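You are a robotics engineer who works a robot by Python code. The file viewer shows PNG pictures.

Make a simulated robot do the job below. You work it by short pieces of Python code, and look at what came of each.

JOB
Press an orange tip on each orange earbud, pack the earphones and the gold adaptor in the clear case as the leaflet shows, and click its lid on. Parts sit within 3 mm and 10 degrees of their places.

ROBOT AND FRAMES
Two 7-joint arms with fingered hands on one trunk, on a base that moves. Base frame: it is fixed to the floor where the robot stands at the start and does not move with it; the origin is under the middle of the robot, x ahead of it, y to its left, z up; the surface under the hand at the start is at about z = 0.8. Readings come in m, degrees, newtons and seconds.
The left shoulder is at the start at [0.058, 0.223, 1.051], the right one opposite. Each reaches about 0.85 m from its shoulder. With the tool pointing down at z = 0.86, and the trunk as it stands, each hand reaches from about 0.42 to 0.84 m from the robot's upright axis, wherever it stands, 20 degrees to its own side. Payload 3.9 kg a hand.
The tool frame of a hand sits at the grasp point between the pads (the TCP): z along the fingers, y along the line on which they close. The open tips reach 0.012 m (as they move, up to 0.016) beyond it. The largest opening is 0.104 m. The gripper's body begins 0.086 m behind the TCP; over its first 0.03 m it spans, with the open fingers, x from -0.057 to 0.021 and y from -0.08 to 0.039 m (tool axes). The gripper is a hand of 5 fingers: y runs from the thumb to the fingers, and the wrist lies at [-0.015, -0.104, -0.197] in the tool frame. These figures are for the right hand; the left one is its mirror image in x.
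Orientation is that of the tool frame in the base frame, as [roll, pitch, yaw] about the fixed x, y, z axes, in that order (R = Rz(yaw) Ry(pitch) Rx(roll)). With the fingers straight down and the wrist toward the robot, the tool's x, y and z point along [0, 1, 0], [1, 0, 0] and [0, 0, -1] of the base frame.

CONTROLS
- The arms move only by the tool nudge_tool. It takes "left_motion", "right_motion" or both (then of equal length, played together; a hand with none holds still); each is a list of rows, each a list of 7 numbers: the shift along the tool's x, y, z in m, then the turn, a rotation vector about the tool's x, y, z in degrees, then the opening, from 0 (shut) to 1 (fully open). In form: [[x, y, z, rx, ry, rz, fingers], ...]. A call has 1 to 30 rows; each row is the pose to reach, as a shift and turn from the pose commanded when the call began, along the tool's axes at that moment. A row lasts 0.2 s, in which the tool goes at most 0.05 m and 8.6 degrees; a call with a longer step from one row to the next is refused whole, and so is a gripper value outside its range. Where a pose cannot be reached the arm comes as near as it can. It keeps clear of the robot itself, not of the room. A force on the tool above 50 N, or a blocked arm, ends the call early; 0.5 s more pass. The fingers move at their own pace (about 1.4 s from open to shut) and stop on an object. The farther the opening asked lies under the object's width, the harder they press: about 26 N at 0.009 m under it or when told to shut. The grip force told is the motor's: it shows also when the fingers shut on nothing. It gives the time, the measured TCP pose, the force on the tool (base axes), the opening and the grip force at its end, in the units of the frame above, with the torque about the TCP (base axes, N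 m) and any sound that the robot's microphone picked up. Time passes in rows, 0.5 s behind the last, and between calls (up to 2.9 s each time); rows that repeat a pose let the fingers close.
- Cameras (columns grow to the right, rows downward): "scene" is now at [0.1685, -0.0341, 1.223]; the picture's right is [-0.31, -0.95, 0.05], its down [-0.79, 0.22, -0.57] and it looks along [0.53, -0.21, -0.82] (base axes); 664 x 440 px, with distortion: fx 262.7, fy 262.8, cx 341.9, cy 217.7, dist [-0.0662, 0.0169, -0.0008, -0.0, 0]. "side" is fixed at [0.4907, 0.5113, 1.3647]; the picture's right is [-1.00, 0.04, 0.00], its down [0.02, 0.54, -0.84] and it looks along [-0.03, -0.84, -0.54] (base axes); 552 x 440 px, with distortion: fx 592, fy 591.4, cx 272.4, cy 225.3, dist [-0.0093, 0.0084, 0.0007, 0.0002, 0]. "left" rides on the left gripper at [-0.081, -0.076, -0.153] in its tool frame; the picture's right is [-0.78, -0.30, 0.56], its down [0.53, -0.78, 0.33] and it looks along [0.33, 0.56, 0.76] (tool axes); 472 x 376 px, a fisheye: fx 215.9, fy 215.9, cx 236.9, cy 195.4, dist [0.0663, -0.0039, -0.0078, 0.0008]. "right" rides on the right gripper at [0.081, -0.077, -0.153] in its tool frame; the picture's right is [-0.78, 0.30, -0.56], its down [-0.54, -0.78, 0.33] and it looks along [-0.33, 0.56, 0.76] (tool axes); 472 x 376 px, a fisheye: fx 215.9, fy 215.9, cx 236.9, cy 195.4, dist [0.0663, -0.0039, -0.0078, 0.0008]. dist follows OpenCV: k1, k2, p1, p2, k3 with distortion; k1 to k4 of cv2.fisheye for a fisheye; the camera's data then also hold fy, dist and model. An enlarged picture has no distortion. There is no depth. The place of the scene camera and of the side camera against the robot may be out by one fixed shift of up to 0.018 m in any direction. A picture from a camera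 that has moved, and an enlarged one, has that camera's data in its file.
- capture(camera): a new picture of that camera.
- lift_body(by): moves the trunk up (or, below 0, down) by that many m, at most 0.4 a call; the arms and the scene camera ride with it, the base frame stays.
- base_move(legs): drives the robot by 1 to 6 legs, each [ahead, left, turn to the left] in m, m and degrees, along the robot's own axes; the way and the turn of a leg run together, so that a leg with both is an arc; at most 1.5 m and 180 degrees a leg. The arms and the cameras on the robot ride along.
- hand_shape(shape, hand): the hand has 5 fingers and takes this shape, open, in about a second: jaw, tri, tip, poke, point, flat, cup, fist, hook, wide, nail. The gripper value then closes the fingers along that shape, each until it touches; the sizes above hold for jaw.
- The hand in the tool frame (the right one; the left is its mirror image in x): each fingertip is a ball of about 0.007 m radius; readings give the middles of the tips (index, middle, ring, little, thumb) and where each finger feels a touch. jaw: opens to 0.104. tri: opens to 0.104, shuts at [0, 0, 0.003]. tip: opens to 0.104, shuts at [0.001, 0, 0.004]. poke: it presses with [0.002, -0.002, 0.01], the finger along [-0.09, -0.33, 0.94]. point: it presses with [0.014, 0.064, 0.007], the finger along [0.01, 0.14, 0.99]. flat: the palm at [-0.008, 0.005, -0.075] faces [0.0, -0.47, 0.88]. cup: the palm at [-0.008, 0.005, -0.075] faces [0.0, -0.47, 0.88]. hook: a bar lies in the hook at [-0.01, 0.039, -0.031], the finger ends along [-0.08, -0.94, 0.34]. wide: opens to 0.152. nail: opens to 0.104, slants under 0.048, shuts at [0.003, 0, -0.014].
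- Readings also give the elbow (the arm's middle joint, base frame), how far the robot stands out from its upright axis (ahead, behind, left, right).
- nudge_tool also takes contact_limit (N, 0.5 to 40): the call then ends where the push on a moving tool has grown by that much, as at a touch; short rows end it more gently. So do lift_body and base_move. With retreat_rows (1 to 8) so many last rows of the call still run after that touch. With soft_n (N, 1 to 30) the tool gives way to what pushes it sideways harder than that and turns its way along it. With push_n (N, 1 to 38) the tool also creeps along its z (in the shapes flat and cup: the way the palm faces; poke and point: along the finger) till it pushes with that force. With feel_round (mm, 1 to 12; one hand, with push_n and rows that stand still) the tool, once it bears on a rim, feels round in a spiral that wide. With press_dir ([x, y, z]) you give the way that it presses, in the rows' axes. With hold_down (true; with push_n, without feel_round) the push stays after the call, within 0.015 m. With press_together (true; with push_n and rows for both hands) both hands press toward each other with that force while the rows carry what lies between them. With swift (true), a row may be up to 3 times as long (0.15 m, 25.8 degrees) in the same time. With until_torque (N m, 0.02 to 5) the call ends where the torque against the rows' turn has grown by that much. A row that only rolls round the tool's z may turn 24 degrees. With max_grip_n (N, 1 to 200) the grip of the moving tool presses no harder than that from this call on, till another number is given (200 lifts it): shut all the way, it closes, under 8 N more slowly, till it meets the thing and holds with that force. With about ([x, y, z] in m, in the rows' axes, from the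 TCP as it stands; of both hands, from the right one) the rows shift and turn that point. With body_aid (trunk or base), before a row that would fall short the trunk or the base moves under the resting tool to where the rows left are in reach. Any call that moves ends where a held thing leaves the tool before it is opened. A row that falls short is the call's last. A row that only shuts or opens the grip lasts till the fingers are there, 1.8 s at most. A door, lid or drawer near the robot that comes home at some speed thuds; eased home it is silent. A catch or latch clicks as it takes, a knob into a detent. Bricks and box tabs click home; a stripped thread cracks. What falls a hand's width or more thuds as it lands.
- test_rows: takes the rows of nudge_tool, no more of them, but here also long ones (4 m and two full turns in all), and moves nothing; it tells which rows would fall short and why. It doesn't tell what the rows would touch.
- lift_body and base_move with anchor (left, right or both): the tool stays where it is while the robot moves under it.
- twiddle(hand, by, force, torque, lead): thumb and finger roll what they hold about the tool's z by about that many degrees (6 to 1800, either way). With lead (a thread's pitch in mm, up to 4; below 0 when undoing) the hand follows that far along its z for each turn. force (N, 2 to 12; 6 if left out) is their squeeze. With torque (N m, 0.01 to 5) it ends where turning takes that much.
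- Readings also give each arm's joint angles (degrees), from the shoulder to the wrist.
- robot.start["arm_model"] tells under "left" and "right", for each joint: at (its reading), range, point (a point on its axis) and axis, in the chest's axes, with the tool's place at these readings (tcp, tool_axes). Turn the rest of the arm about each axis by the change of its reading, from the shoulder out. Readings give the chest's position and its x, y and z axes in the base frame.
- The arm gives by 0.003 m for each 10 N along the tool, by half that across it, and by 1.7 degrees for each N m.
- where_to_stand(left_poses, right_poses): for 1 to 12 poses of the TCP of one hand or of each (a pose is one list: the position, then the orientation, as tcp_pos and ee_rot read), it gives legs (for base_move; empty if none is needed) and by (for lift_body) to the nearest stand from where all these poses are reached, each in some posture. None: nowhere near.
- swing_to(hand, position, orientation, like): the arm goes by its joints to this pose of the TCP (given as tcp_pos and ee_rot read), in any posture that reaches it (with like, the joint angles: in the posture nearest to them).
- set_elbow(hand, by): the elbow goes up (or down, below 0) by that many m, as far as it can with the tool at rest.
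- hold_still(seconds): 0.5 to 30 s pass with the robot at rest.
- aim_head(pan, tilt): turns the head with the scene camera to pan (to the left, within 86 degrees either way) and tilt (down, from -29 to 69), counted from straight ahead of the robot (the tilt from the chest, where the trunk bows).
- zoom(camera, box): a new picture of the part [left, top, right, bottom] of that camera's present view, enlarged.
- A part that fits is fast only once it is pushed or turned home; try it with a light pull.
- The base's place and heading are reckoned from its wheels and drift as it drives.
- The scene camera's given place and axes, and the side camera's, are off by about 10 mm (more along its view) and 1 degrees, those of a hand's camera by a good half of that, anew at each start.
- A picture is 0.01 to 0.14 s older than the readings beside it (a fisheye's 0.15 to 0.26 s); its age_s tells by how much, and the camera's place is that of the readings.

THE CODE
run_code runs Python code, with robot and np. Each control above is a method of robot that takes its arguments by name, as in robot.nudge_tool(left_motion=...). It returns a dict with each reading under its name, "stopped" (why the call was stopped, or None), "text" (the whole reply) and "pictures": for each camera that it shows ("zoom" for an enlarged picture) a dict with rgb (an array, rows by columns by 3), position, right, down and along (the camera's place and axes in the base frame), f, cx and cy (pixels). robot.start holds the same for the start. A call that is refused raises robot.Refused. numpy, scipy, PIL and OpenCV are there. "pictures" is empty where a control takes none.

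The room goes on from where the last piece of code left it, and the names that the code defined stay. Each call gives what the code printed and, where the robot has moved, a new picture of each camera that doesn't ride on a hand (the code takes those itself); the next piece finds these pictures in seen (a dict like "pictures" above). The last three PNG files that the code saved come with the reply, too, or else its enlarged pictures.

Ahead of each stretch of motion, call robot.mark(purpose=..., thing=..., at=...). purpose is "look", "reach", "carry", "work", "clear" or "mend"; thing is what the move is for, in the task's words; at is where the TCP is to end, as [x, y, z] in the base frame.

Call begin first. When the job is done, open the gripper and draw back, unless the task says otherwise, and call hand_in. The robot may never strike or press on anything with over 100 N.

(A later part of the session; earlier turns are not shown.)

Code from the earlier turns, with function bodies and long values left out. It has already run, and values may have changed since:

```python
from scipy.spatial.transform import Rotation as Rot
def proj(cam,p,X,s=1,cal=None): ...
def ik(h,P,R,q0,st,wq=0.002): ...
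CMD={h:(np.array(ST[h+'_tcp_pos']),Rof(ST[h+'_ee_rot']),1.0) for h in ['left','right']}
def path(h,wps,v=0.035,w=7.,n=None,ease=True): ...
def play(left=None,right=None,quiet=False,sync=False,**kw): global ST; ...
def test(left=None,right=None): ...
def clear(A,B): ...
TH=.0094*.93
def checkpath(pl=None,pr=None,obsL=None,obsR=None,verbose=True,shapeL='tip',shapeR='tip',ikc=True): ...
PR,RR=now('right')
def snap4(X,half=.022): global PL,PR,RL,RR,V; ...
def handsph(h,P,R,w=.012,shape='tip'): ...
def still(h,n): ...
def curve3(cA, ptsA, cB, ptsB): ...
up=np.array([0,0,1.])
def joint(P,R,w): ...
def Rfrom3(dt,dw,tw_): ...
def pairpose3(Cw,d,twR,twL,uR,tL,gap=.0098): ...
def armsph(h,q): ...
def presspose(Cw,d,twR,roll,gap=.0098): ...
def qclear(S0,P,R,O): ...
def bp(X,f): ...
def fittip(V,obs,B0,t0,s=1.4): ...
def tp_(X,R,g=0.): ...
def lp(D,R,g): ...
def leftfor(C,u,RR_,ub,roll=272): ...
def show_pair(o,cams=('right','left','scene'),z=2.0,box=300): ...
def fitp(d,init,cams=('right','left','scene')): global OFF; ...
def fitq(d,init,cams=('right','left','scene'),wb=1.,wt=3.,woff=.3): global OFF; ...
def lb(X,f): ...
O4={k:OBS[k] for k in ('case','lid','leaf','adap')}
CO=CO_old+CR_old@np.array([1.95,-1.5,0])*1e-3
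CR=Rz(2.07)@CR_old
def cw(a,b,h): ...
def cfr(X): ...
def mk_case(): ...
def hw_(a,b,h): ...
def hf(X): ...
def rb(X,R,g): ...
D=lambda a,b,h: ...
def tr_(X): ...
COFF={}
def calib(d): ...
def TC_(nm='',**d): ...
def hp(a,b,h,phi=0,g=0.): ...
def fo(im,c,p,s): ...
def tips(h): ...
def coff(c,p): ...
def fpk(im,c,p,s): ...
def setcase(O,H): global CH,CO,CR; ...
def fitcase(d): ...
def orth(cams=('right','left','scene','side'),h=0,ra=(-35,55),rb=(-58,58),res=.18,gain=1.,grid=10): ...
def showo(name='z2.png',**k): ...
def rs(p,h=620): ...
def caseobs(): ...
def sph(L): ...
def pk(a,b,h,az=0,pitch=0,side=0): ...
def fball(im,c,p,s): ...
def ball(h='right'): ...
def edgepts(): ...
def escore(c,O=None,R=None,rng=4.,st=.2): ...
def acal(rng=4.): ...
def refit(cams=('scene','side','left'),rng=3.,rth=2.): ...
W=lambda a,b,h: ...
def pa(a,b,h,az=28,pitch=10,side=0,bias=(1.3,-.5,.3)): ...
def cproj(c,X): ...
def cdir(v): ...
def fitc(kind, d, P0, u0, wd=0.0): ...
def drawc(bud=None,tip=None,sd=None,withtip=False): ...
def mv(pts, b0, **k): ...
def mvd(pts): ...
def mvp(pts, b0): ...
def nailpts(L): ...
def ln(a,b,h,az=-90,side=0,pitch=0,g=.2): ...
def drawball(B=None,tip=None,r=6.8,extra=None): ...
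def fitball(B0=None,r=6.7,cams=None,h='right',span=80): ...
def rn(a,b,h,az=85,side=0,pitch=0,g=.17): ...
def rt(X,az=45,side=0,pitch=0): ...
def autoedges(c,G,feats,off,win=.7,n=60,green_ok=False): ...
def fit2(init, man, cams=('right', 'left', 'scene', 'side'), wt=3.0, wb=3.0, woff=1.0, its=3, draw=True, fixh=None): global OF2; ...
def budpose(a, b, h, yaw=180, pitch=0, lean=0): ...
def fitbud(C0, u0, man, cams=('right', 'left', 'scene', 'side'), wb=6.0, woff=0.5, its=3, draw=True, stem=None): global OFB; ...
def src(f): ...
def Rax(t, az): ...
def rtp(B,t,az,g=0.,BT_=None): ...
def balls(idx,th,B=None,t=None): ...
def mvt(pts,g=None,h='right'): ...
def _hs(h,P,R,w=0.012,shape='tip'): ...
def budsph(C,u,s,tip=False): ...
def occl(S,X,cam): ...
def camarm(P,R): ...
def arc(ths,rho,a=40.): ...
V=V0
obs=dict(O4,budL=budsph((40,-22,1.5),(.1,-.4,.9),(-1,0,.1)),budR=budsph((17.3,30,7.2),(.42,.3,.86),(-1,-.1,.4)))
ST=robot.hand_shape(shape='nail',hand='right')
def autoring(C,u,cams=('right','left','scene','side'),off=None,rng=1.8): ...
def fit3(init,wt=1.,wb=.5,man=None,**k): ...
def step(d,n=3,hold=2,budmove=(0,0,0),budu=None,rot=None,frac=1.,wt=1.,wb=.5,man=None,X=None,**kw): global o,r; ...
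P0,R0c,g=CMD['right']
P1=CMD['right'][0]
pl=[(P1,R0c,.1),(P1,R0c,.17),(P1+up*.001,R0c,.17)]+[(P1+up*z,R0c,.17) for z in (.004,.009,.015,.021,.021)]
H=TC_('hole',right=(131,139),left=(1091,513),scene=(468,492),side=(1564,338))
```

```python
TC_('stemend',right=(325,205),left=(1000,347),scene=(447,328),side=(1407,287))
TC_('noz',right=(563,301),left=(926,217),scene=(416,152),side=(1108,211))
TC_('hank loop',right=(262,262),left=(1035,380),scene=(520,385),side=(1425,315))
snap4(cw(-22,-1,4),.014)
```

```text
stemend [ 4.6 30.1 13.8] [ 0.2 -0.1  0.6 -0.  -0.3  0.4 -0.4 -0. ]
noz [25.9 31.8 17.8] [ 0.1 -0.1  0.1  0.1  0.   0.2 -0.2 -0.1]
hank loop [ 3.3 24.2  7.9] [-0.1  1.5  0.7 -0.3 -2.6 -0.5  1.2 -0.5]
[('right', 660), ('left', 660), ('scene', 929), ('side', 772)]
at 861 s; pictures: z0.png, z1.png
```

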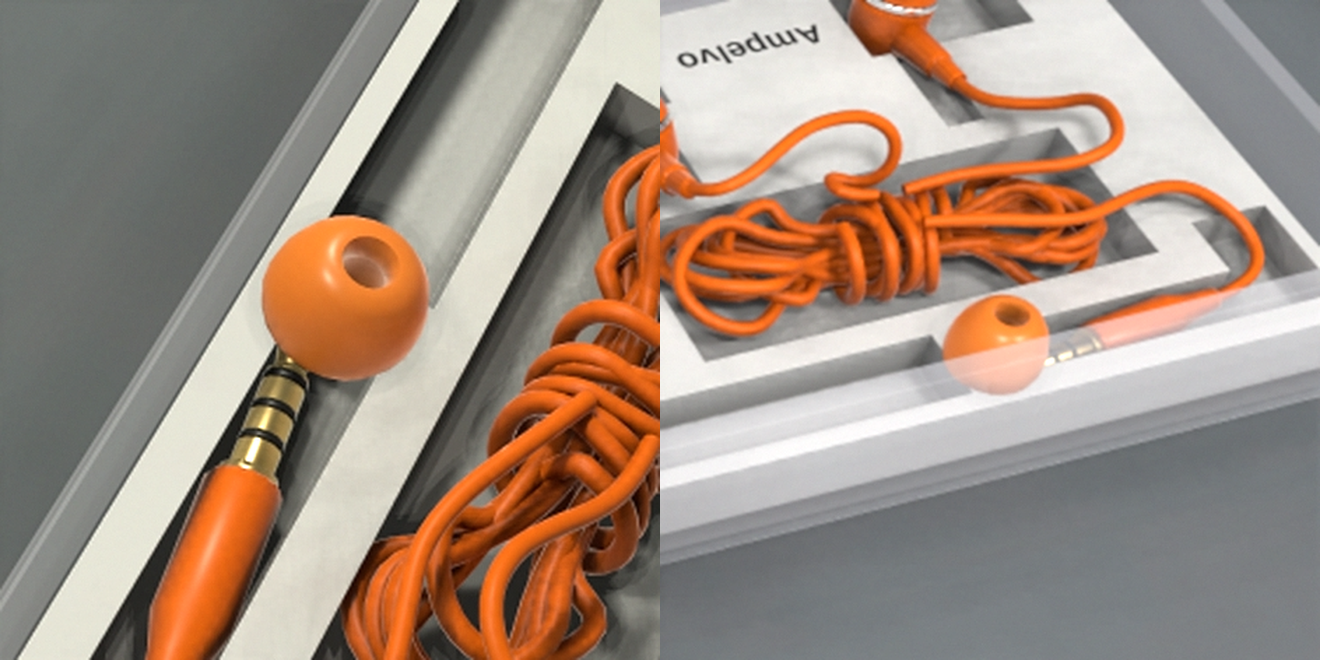

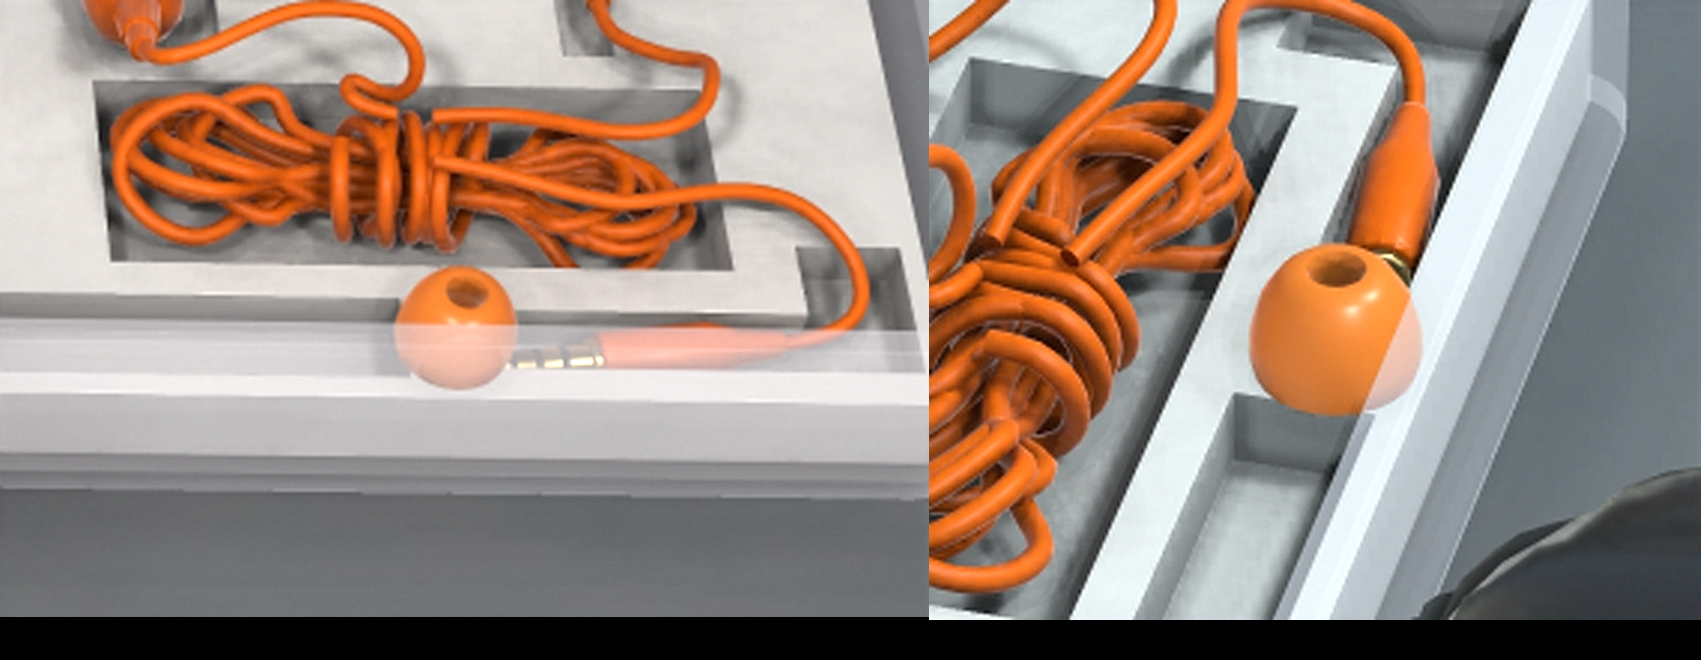

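```python
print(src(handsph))
obs['budL']=budsph(cw(40.3,-22.5,1),cdir((.1,-.25,.96)),cdir((-1,-.1,.1)),True) if 1 else None
obs['budR']=budsph(cw(20,30,7),cdir((.48,.13,.87)),cdir((-.87,0,.48)),False)
print(obs.keys())
for az in (86,88,90,92,94):
    print(az,[round(float(clear(handsph('right',*rtp((a,-1.3,0),(0,0,1),az)[:2],.015,'nail'),O4['case'])[0]),1) for a in (-23.3,-22,-21,-20)])
for t in ((.26,0,.966),(.26,.08,.96),(.26,-.08,.96),(.45,.1,.88)):
  for az in (80,90,100):
    B=np.array([19.,29,6.8])+7*np.array(t);P,R,g=rtp(B,t,az);S=handsph('right',P,R,.007,'nail')
    print(t,az,{k:round(float(clear(S,x)[0]),1) for k,x in obs.items() if k in('case','leaf','budL')})
pr=path('right',[rtp((10,-12,32),(0,0,1),90,.15),rtp((-21,-1.3,15),(0,0,1),90,.14)],v=.014,w=6)
checkpath(None,pr,None,dict(obs),shapeL='nail',shapeR='nail');test(right=pr)
for t in ((.26,0,.966),(.45,.1,.88)):
    print(ik('right',*rtp((21,29,14),t,90)[:2]))
```

```text
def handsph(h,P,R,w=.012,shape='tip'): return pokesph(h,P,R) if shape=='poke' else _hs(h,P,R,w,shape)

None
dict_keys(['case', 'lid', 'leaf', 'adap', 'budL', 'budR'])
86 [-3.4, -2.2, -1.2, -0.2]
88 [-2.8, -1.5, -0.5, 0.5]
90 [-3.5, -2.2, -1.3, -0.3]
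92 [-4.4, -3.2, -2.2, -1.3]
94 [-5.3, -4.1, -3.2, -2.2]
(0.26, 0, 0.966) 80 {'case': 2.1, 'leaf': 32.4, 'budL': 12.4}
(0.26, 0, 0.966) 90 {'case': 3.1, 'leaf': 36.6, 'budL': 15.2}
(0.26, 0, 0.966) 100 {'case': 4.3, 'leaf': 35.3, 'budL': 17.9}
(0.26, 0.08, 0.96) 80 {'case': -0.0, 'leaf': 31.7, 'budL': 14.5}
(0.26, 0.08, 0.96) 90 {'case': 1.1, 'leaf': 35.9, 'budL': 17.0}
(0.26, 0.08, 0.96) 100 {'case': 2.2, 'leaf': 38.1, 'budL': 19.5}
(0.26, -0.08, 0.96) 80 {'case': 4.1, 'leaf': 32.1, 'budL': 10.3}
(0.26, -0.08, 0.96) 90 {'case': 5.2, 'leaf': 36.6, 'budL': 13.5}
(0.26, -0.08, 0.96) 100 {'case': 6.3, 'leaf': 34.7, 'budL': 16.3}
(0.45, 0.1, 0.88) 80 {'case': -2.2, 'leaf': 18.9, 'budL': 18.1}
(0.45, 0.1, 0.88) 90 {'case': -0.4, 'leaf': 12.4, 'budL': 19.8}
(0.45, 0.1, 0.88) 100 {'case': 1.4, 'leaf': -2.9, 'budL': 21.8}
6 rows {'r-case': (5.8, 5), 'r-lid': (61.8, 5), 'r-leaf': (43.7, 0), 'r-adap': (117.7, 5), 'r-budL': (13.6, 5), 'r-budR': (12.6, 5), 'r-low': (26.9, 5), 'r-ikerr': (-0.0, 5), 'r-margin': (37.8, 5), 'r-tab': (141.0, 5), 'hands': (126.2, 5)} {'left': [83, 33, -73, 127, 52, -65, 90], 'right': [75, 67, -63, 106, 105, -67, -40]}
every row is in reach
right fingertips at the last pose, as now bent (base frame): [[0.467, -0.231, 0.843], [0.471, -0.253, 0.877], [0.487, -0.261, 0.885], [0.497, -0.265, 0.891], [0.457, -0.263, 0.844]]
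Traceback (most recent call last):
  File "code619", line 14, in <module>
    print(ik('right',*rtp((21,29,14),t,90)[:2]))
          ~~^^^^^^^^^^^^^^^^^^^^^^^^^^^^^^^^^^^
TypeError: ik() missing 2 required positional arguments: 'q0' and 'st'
at 861 s; pictures: scene, side
```

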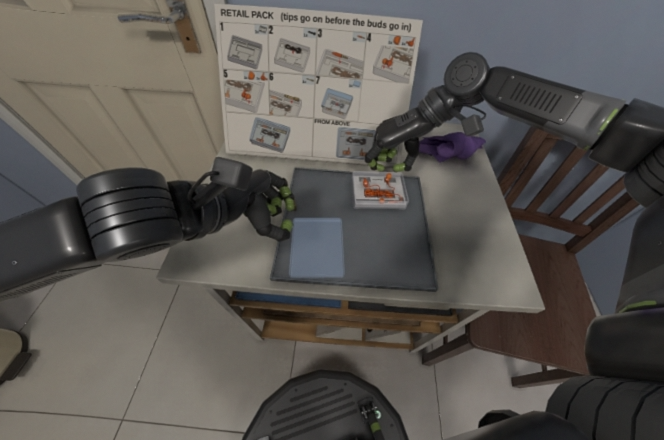

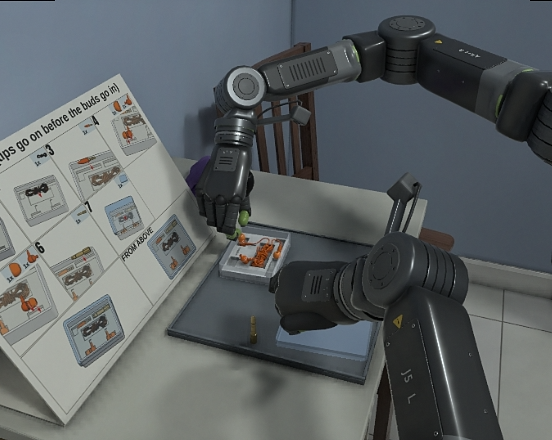

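```python
pr=path('right',[rtp((10,-12,31),(0,0,1),89,.15),rtp((-20,-1.3,14),(0,0,1),88,.14)],v=.012,w=6)
robot.mark(purpose='reach',thing='second loose orange tip',at=rtp((-20.3,-1.3,0),(0,0,1),88)[0].round(4).tolist())
r=play(right=pr+[pr[-1]]*2)
snap4(cw(5,-5,0),.05);refit();snap4(cw(-22,-1,12),.028)
```

```text
right [ 0.4654 -0.2491  0.8278] [180.   -0.1 161.5] dev mm [-0.2 -1.6  0.4] deg 0.2 F [-0.2, 0.0, 0.1] w 0.015 g 0.1
    q [ 110   68 -106  107  116  -53  -43] idx [0.0034, 0.0146, -0.0132] th [0.002, -0.016, -0.0143]
  > left_mean force: [0.02, 0.22, -0.09]
  > right_mean force: [-0.12, 0.09, -0.05]
  > right joints allow a turn about the tool's z of: [180.0, -150.0]
[('right', 660), ('left', 660), ('scene', 929), ('side', 772)]
case moved [-0.34  0.35  0.2 ] score 187 CH -16.2
offsets right [ 0.8 -2.8] (44) | left [-0.2  0.6] (55) | scene [-1.  0.] (61) | side [0. 0.] (60)
[('right', 660), ('left', 660), ('scene', 929), ('side', 772)]
at 863 s; pictures: scene, side, z0.png, z1.png
```

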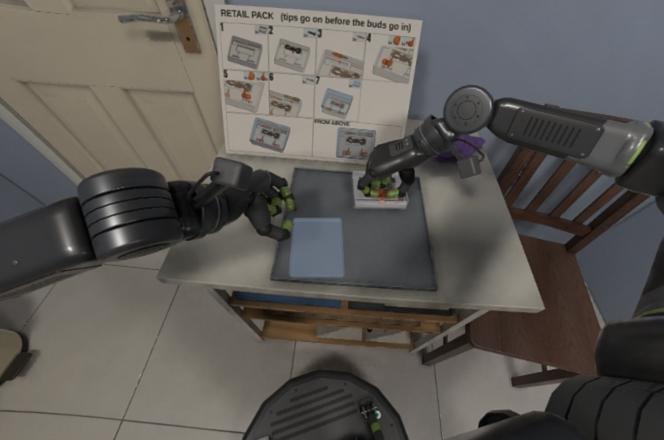

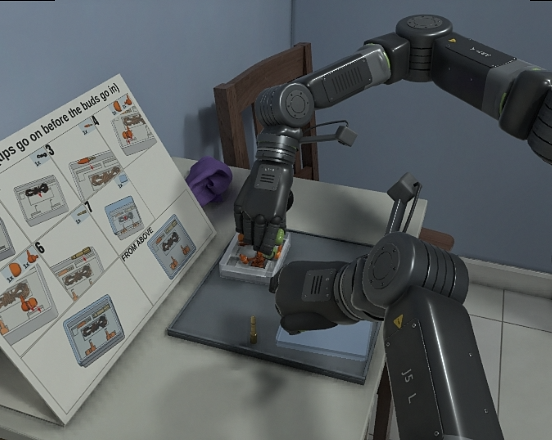

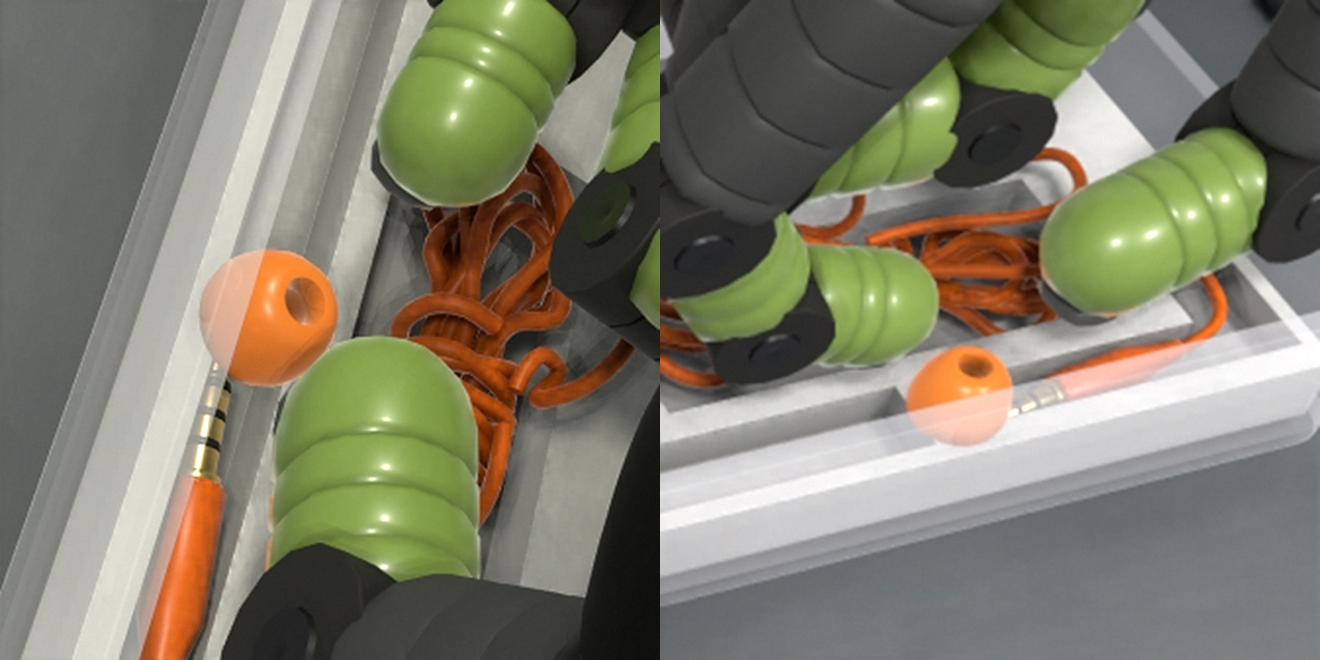

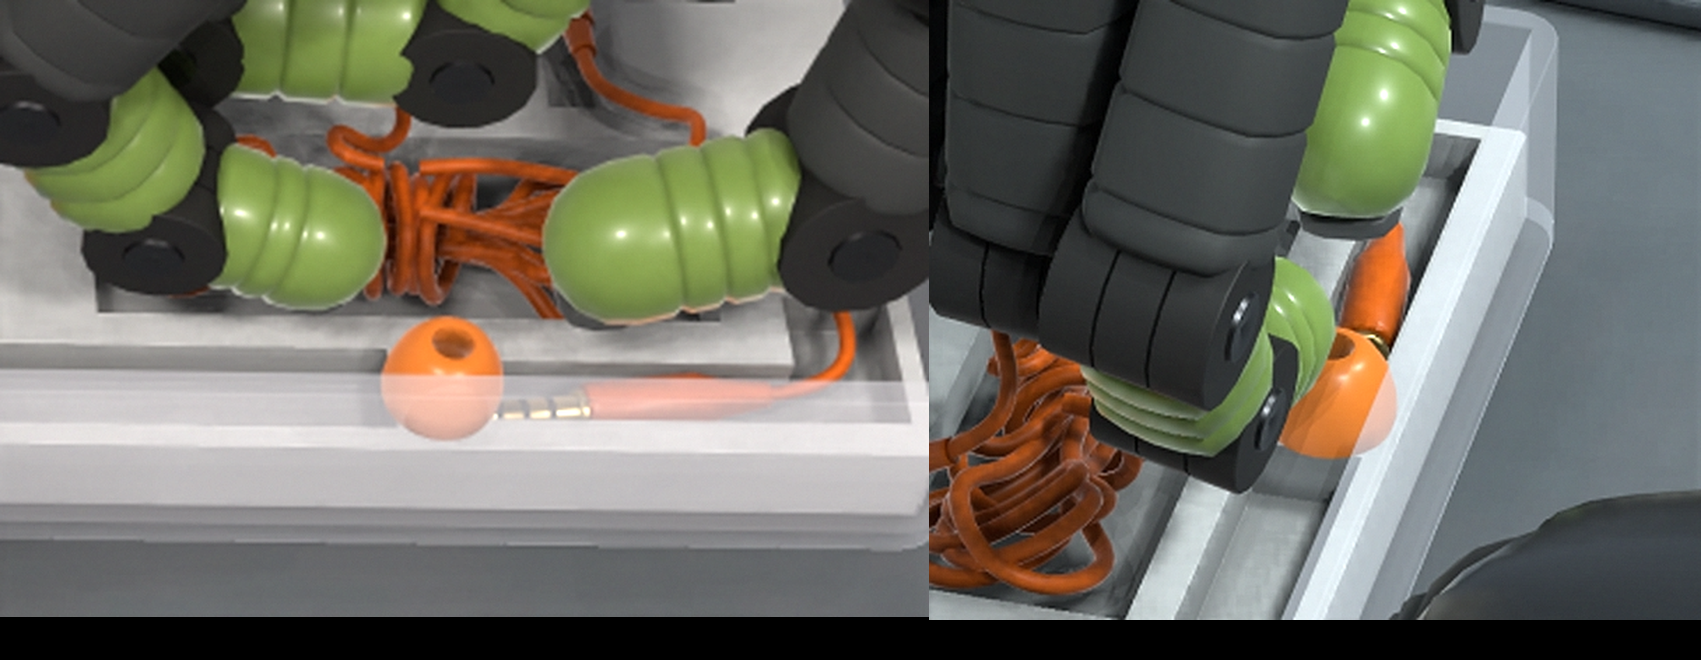

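```python
H=TC_('hole',right=(305,301),left=(977,362),scene=(453,341),side=(1339,345));Bt=H-up*TH
Fi,Ft=balls(dict(right=(456,130),left=(882,309),scene=(316,240),side=(1272,328)),dict(right=(374,432),left=(1103,251),scene=(622,244),side=(1360,155)),Bt,up)
print(cfr(PR),cfr(CMD['right'][0]))
```

```text
hole [-23.4  -1.5   9.2] [-0.1 -0.2 -0.1  0.3  0.2  0.2 -0.5 -0.4]
idx [-20.8  14.1  21.2] [-0.7 -0.4 -0.  -0.3  0.1  0.3 -0.7 -0.3]
th [-21.2 -15.7  21.5] [-0.6 -0.1  0.3  0.5 -0.7  0.3 -1.1 -1.2]
in tool idx [  2.1  13.1 -13.7] th [  1.3 -16.7 -14. ] span 29.8
tip base from the balls' middle, tool axes [ 2.4 -0.9 20.9] hole [ 2.4 -0.9 12.2] line in tool [0.026 1.    0.013]
[-19.2   1.    7.5] [-18.    2.    7.2]
at 863 s; pictures: none, as the robot has not moved
```

```python
for nm,X,wpx in (('idx',Fi,162),('th',Ft,200),('tip',Bt+up*.002,137)):
    print(nm,round(wpx/1.4/V['right']['f']*np.linalg.norm(X-V['right']['position'])*1e3,1))
P0,R0c,g0=CMD['right'];Rn=Rot.from_rotvec([0,0,np.radians(1.7)]).as_matrix()
piv=Ft+(P0-PR)
P1=piv+Rn@(P0-piv)+CR@np.array([0,-.6,0])*1e-3;R1=Rn@R0c
pr=path('right',[(P1-up*.004,R1,g0),(P1-up*.0122,R1,g0)],v=.003)
r=play(right=pr+[pr[-1]]*2,contact_limit=2.2)
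snap4(cw(-22,-1,6),.026)
```

```text
idx 14.4
th 16.6
tip 12.7
right [ 0.4653 -0.2498  0.8155] [179.9   0.  163.4] dev mm [ 0.3 -1.9  0.3] deg 0.1 F [0.5, 0.3, -0.3] w 0.015 g 0.1
    q [ 108   68 -106  106  117  -53  -47] idx [0.0034, 0.0146, -0.0132] th [0.002, -0.016, -0.0143]
  > left_mean force: [0.29, -0.11, -0.08]
  > right_mean force: [0.03, 0.52, 0.2]
  > right joints allow a turn about the tool's z of: [180.0, -150.0]
[('right', 660), ('left', 660), ('scene', 929), ('side', 772)]
at 865 s; pictures: scene, side, z0.png, z1.png
```

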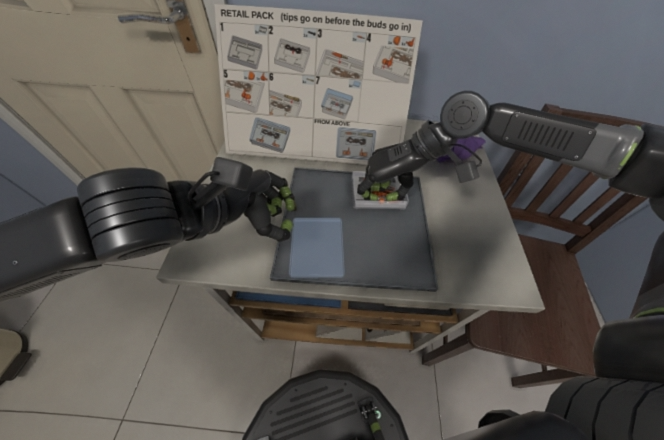

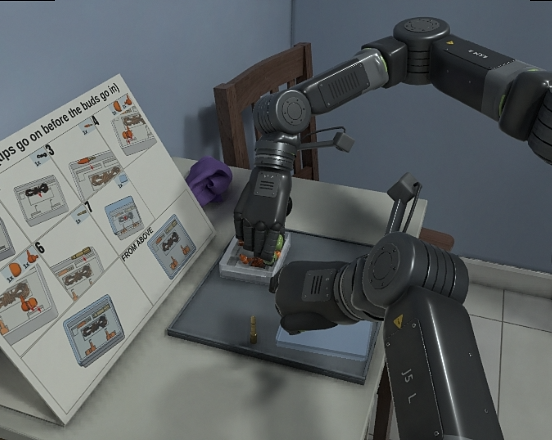

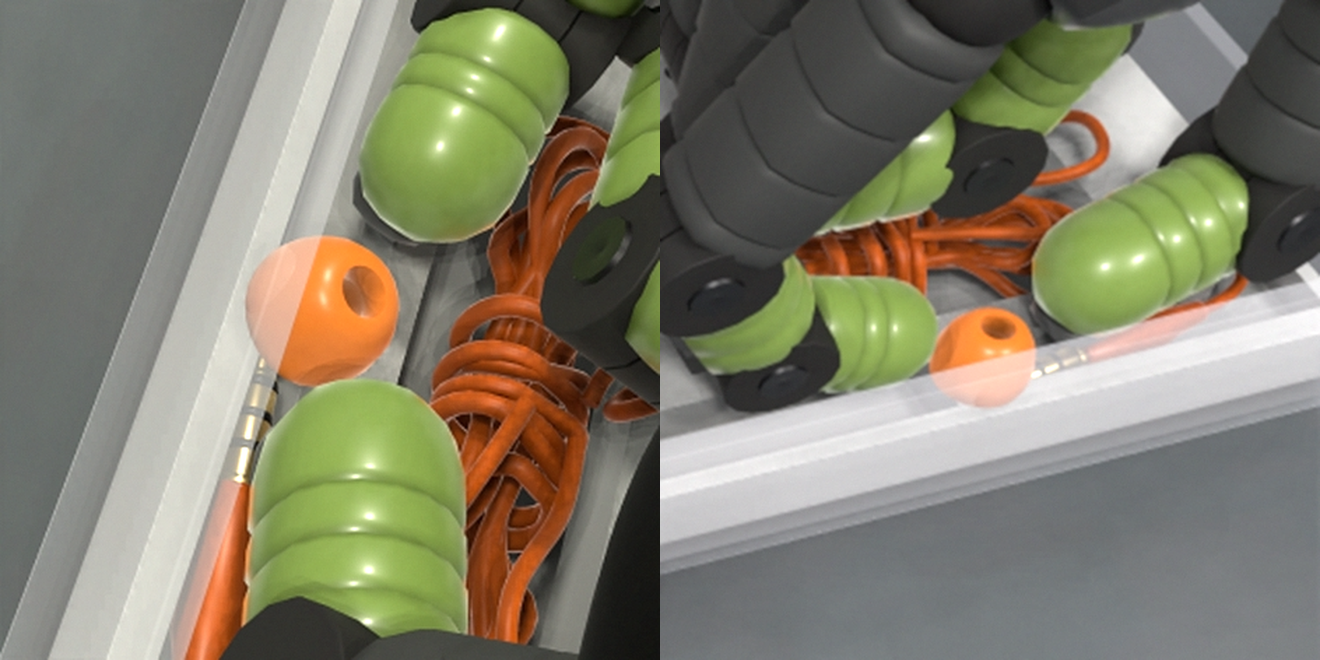

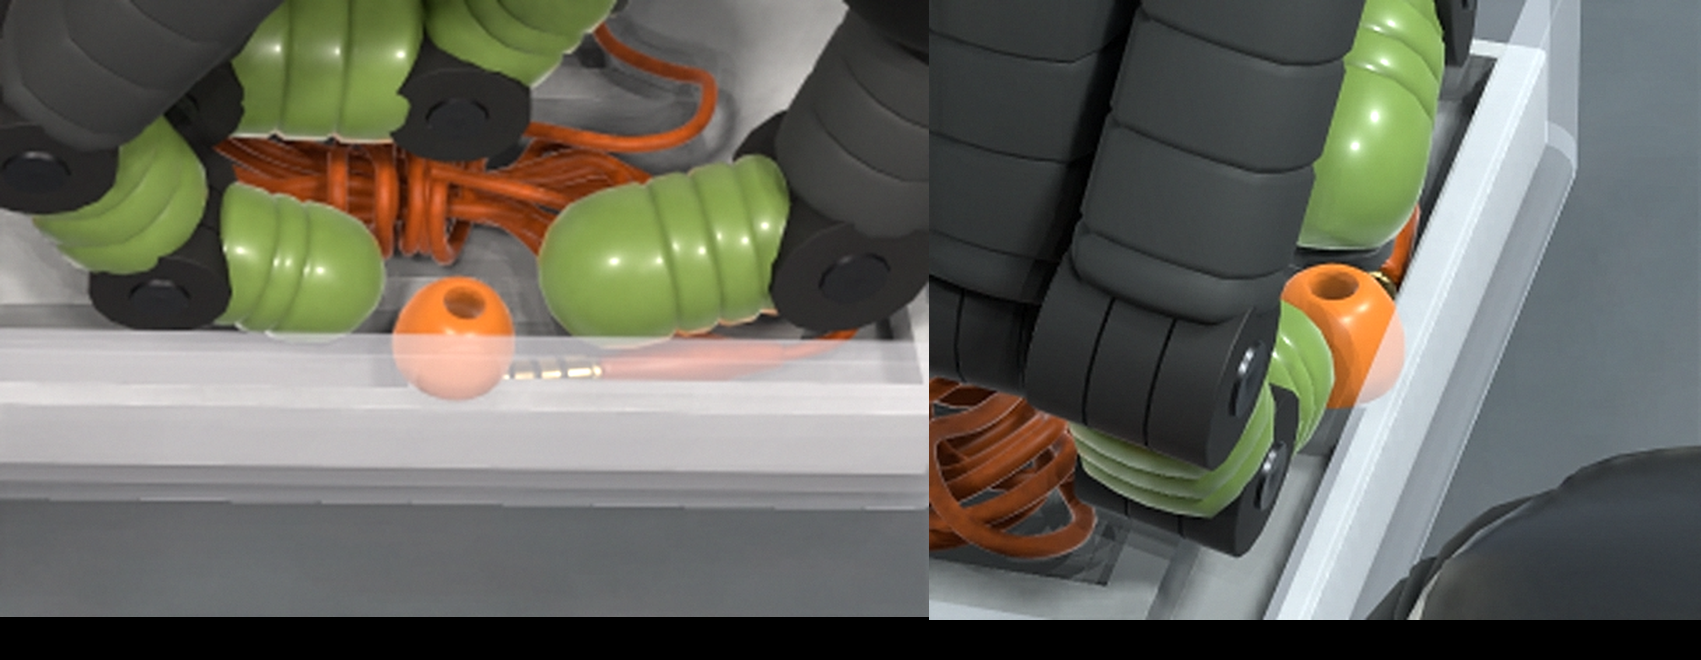

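```python
H=TC_('hole',right=(364,291),left=(998,323),scene=(461,302),side=(1335,285));Bt=H-up*TH
Fi,Ft=balls(dict(right=(443,159),left=(879,334),scene=(317,272),side=(1268,366)),dict(right=(358,484),left=(1098,270),scene=(618,264),side=(1352,182)),Bt,up)
# draw wall inner top edge and insert edge in the pictures
from PIL import Image,ImageDraw
ims=[]
for c in ('right','side','scene'):
    p=V[c];im=Image.fromarray(p['rgb']).resize((int(p['rgb'].shape[1]*1.4),int(p['rgb'].shape[0]*1.4)));d=ImageDraw.Draw(im)
    sc=p['f']/np.linalg.norm(CO-p['position'])*1e-3
    for a,h,col in ((-29.3,12.2,'red'),(-29.3,0,'blue'),(-31.3,12.2,'yellow')):
        uv=(proj(c,p,np.array([cw(a,b,h) for b in (-25,25)]))+COFF[c]*sc)*1.4
        d.line([tuple(x) for x in uv],fill=col)
    ims.append(im.crop((0,0,im.width,660)))
W=Image.new('RGB',(sum(i.width for i in ims[:2]),660));x=0
for i in ims[:2]: W.paste(i,(x,0));x+=i.width
W.save('w.png')
```

```text
hole [-22.8  -1.5   9. ] [-1.2 -0.5 -0.2 -0.   0.2 -0.4 -0.7 -0.5]
idx [-20.1  13.2   9.8] [-1.5 -0.8  0.4 -0.7  0.1 -0.1 -1.2 -0. ]
th [-19.4 -17.1  10. ] [-1.6 -0.5 -0.2  0.2 -0.4  0.4 -1.6 -1.8]
in tool idx [  3.   13.3 -13.5] th [  2.1 -17.1 -13.7] span 30.4
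tip base from the balls' middle, tool axes [3.  0.5 9.7] hole [3.  0.5 0.9] line in tool [0.03  1.    0.008]
at 865 s; pictures: w.png
```

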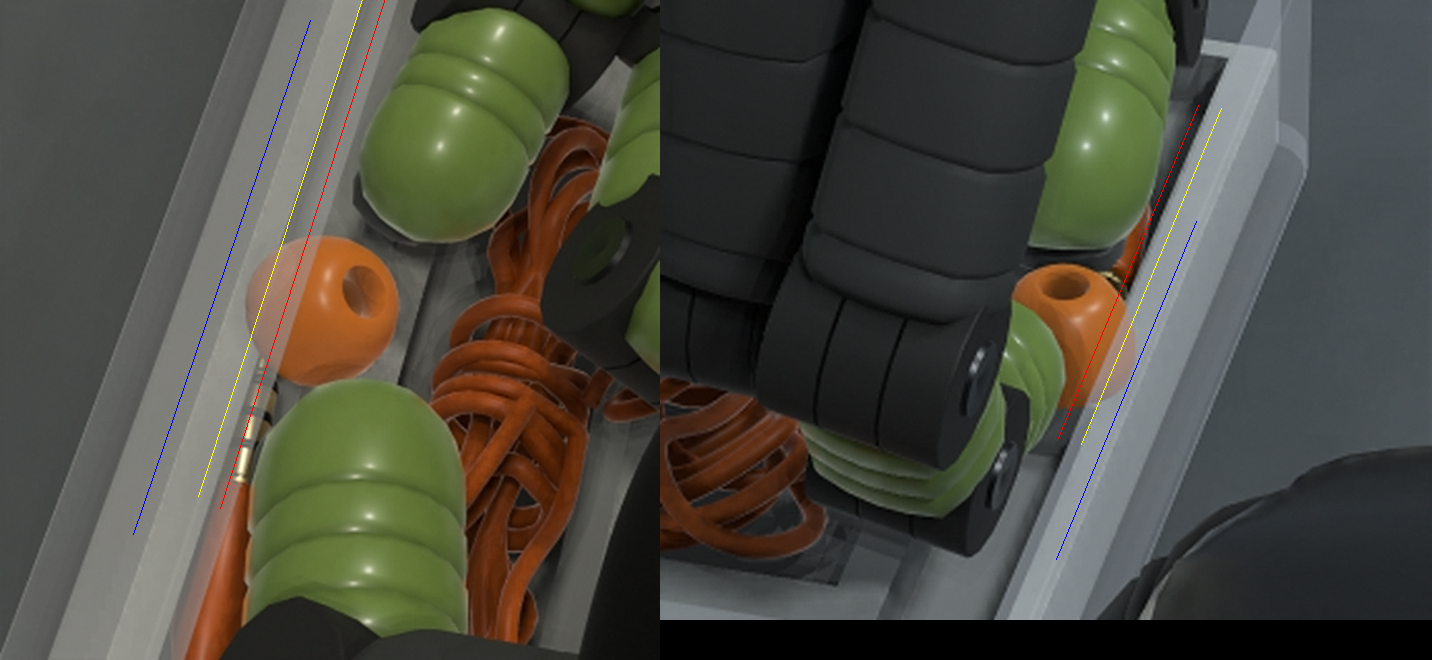

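```python
pr=path('right',mvd([(-2.1,0.2,-.6)]),n=3)
r=play(right=pr+[pr[-1]]*2,contact_limit=2.0)
snap4(cw(-22,-1,6),.026)
```

```text
right [ 0.4634 -0.2491  0.815 ] [179.9   0.  163.4] dev mm [ 0.4 -2.   0.4] deg 0.1 F [-0.3, -0.1, -0.3] w 0.015 g 0.0
    q [ 108   68 -107  106  117  -52  -47] idx [0.0034, 0.0146, -0.0132] th [0.002, -0.016, -0.0143]
  > left_mean force: [0.03, 0.09, -0.18]
  > right_mean force: [0.11, 0.25, 0.03]
  > right joints allow a turn about the tool's z of: [180.0, -150.0]
[('right', 660), ('left', 660), ('scene', 929), ('side', 772)]
at 866 s; pictures: scene, side, z0.png, z1.png
```

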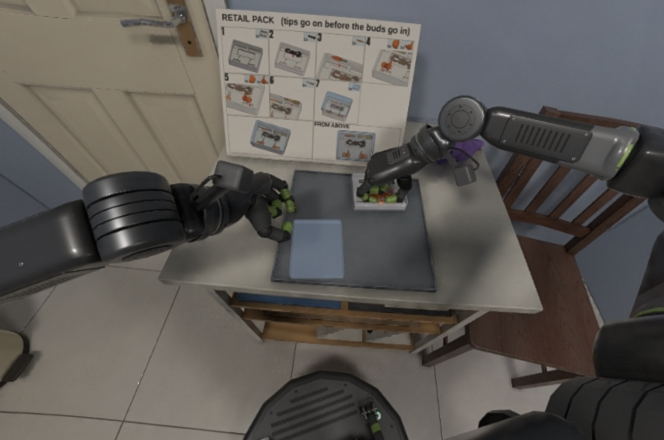

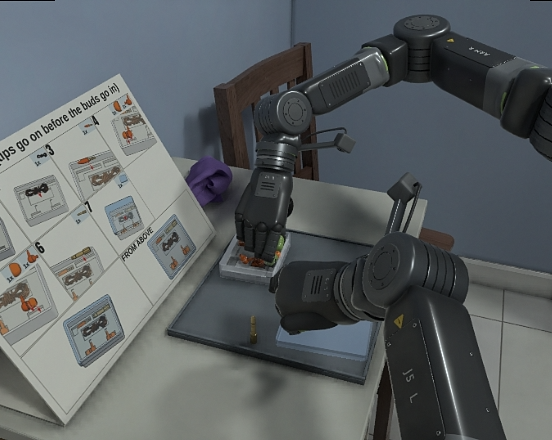

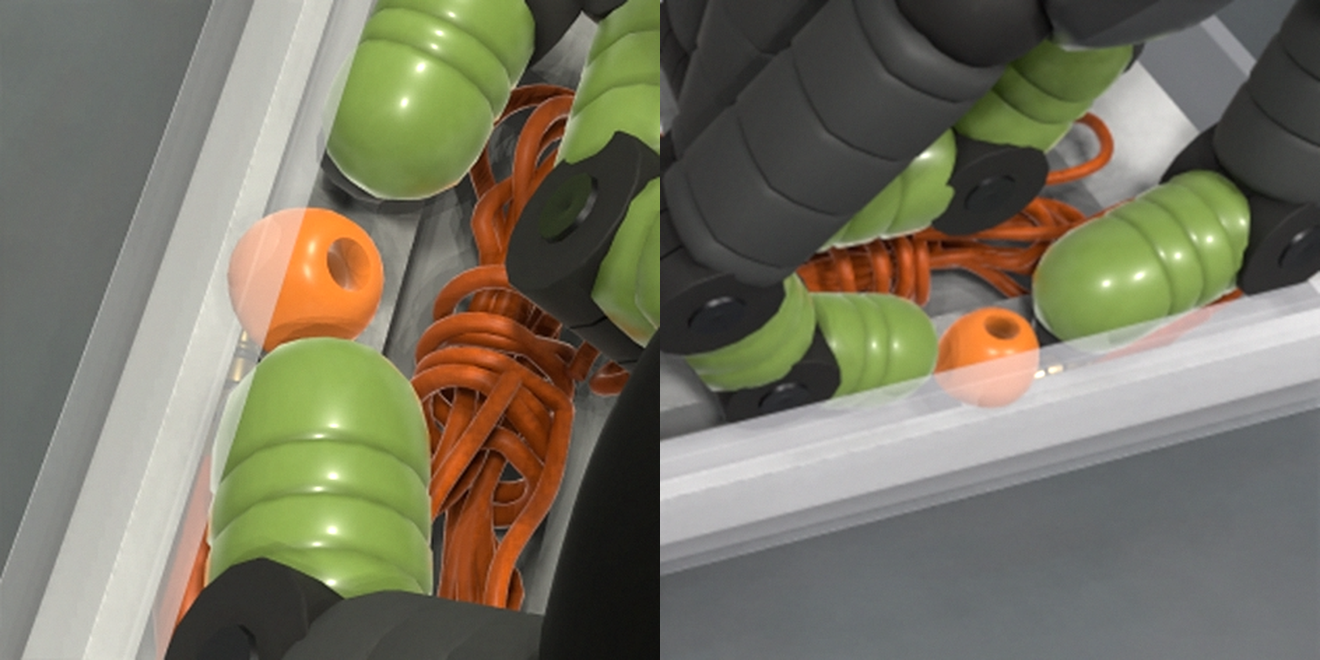

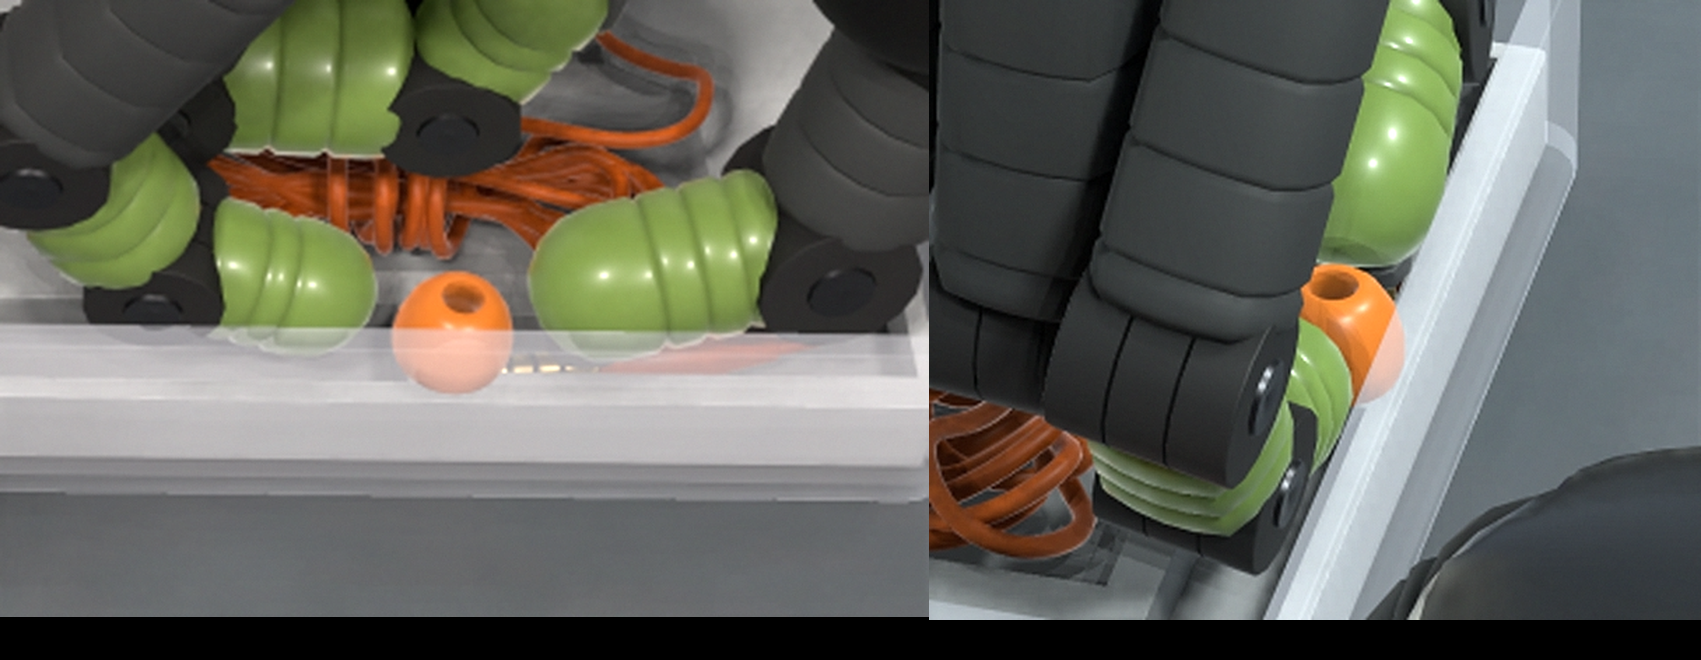

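```python
pr=path('right',mvd([(-.4,0,-.7)]),n=1)
r=play(right=pr,contact_limit=2.5)
r=play(right=still('right',4),push_n=1.8,sync=True)
print(ST.get('right_touch'))
P0,R0c,g0=CMD['right']
r=play(right=[(P0,R0c,g0)]+[(P0,R0c,0.)]*6,push_n=2.2,max_grip_n=5,sync=True)
P0,R0c,_=CMD['right'];CMD['right']=(P0,R0c,0.)
snap4(cw(-22,-1,6),.022)
```

```text
right [ 0.4639 -0.2467  0.8138] [179.9   0.  163.4] dev mm [ 1.3  0.3 -0.1] deg 0.1 F [-0.7, -0.1, 0.1] w 0.015 g 0.1
    q [ 108   68 -107  106  117  -52  -47] idx [0.0034, 0.0146, -0.0132] th [0.002, -0.016, -0.0143]
  > right joints allow a turn about the tool's z of: [180.0, -150.0]
right [ 0.4632 -0.2485  0.8131] [179.9   0.  163.4] dev mm [0. 0. 0.] deg 0.0 F [0.4, -0.5, 2.1] w 0.015 g 0.1
    q [ 108   68 -107  106  117  -51  -47] idx [0.0034, 0.0146, -0.0132] th [0.002, -0.0156, -0.0152]
  > left_mean force: [0.01, -0.09, -0.12]
  > right_mean force: [0.01, -0.1, 0.38]
  > right_touch: [-, -, -, -, [0.0033, -0.0165, -0.0073]]
  > right joints allow a turn about the tool's z of: [180.0, -150.0]
[None, None, None, None, [0.0033, -0.0165, -0.0073]]
right [ 0.4634 -0.2487  0.8126] [179.9   0.  163.4] dev mm [0. 0. 0.] deg 0.0 F [0.9, 1.7, 0.9] w 0.0055 g 5.0
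    q [ 107   68 -107  106  117  -51  -47] idx [0.0038, 0.0089, -0.0146] th [0.0027, -0.0121, -0.0148]
  > left_mean force: [0.02, 0.01, 0.11]
  > right_mean force: [0.01, 0.16, 1.86]
  > right_touch: [[0.0033, 0.0041, -0.0094], -, -, -, [0.0029, -0.0069, -0.0123]]
  > right joints allow a turn about the tool's z of: [180.0, -150.0]
[('right', 660), ('left', 660), ('scene', 929), ('side', 772)]
at 870 s; pictures: scene, side, z0.png, z1.png
```

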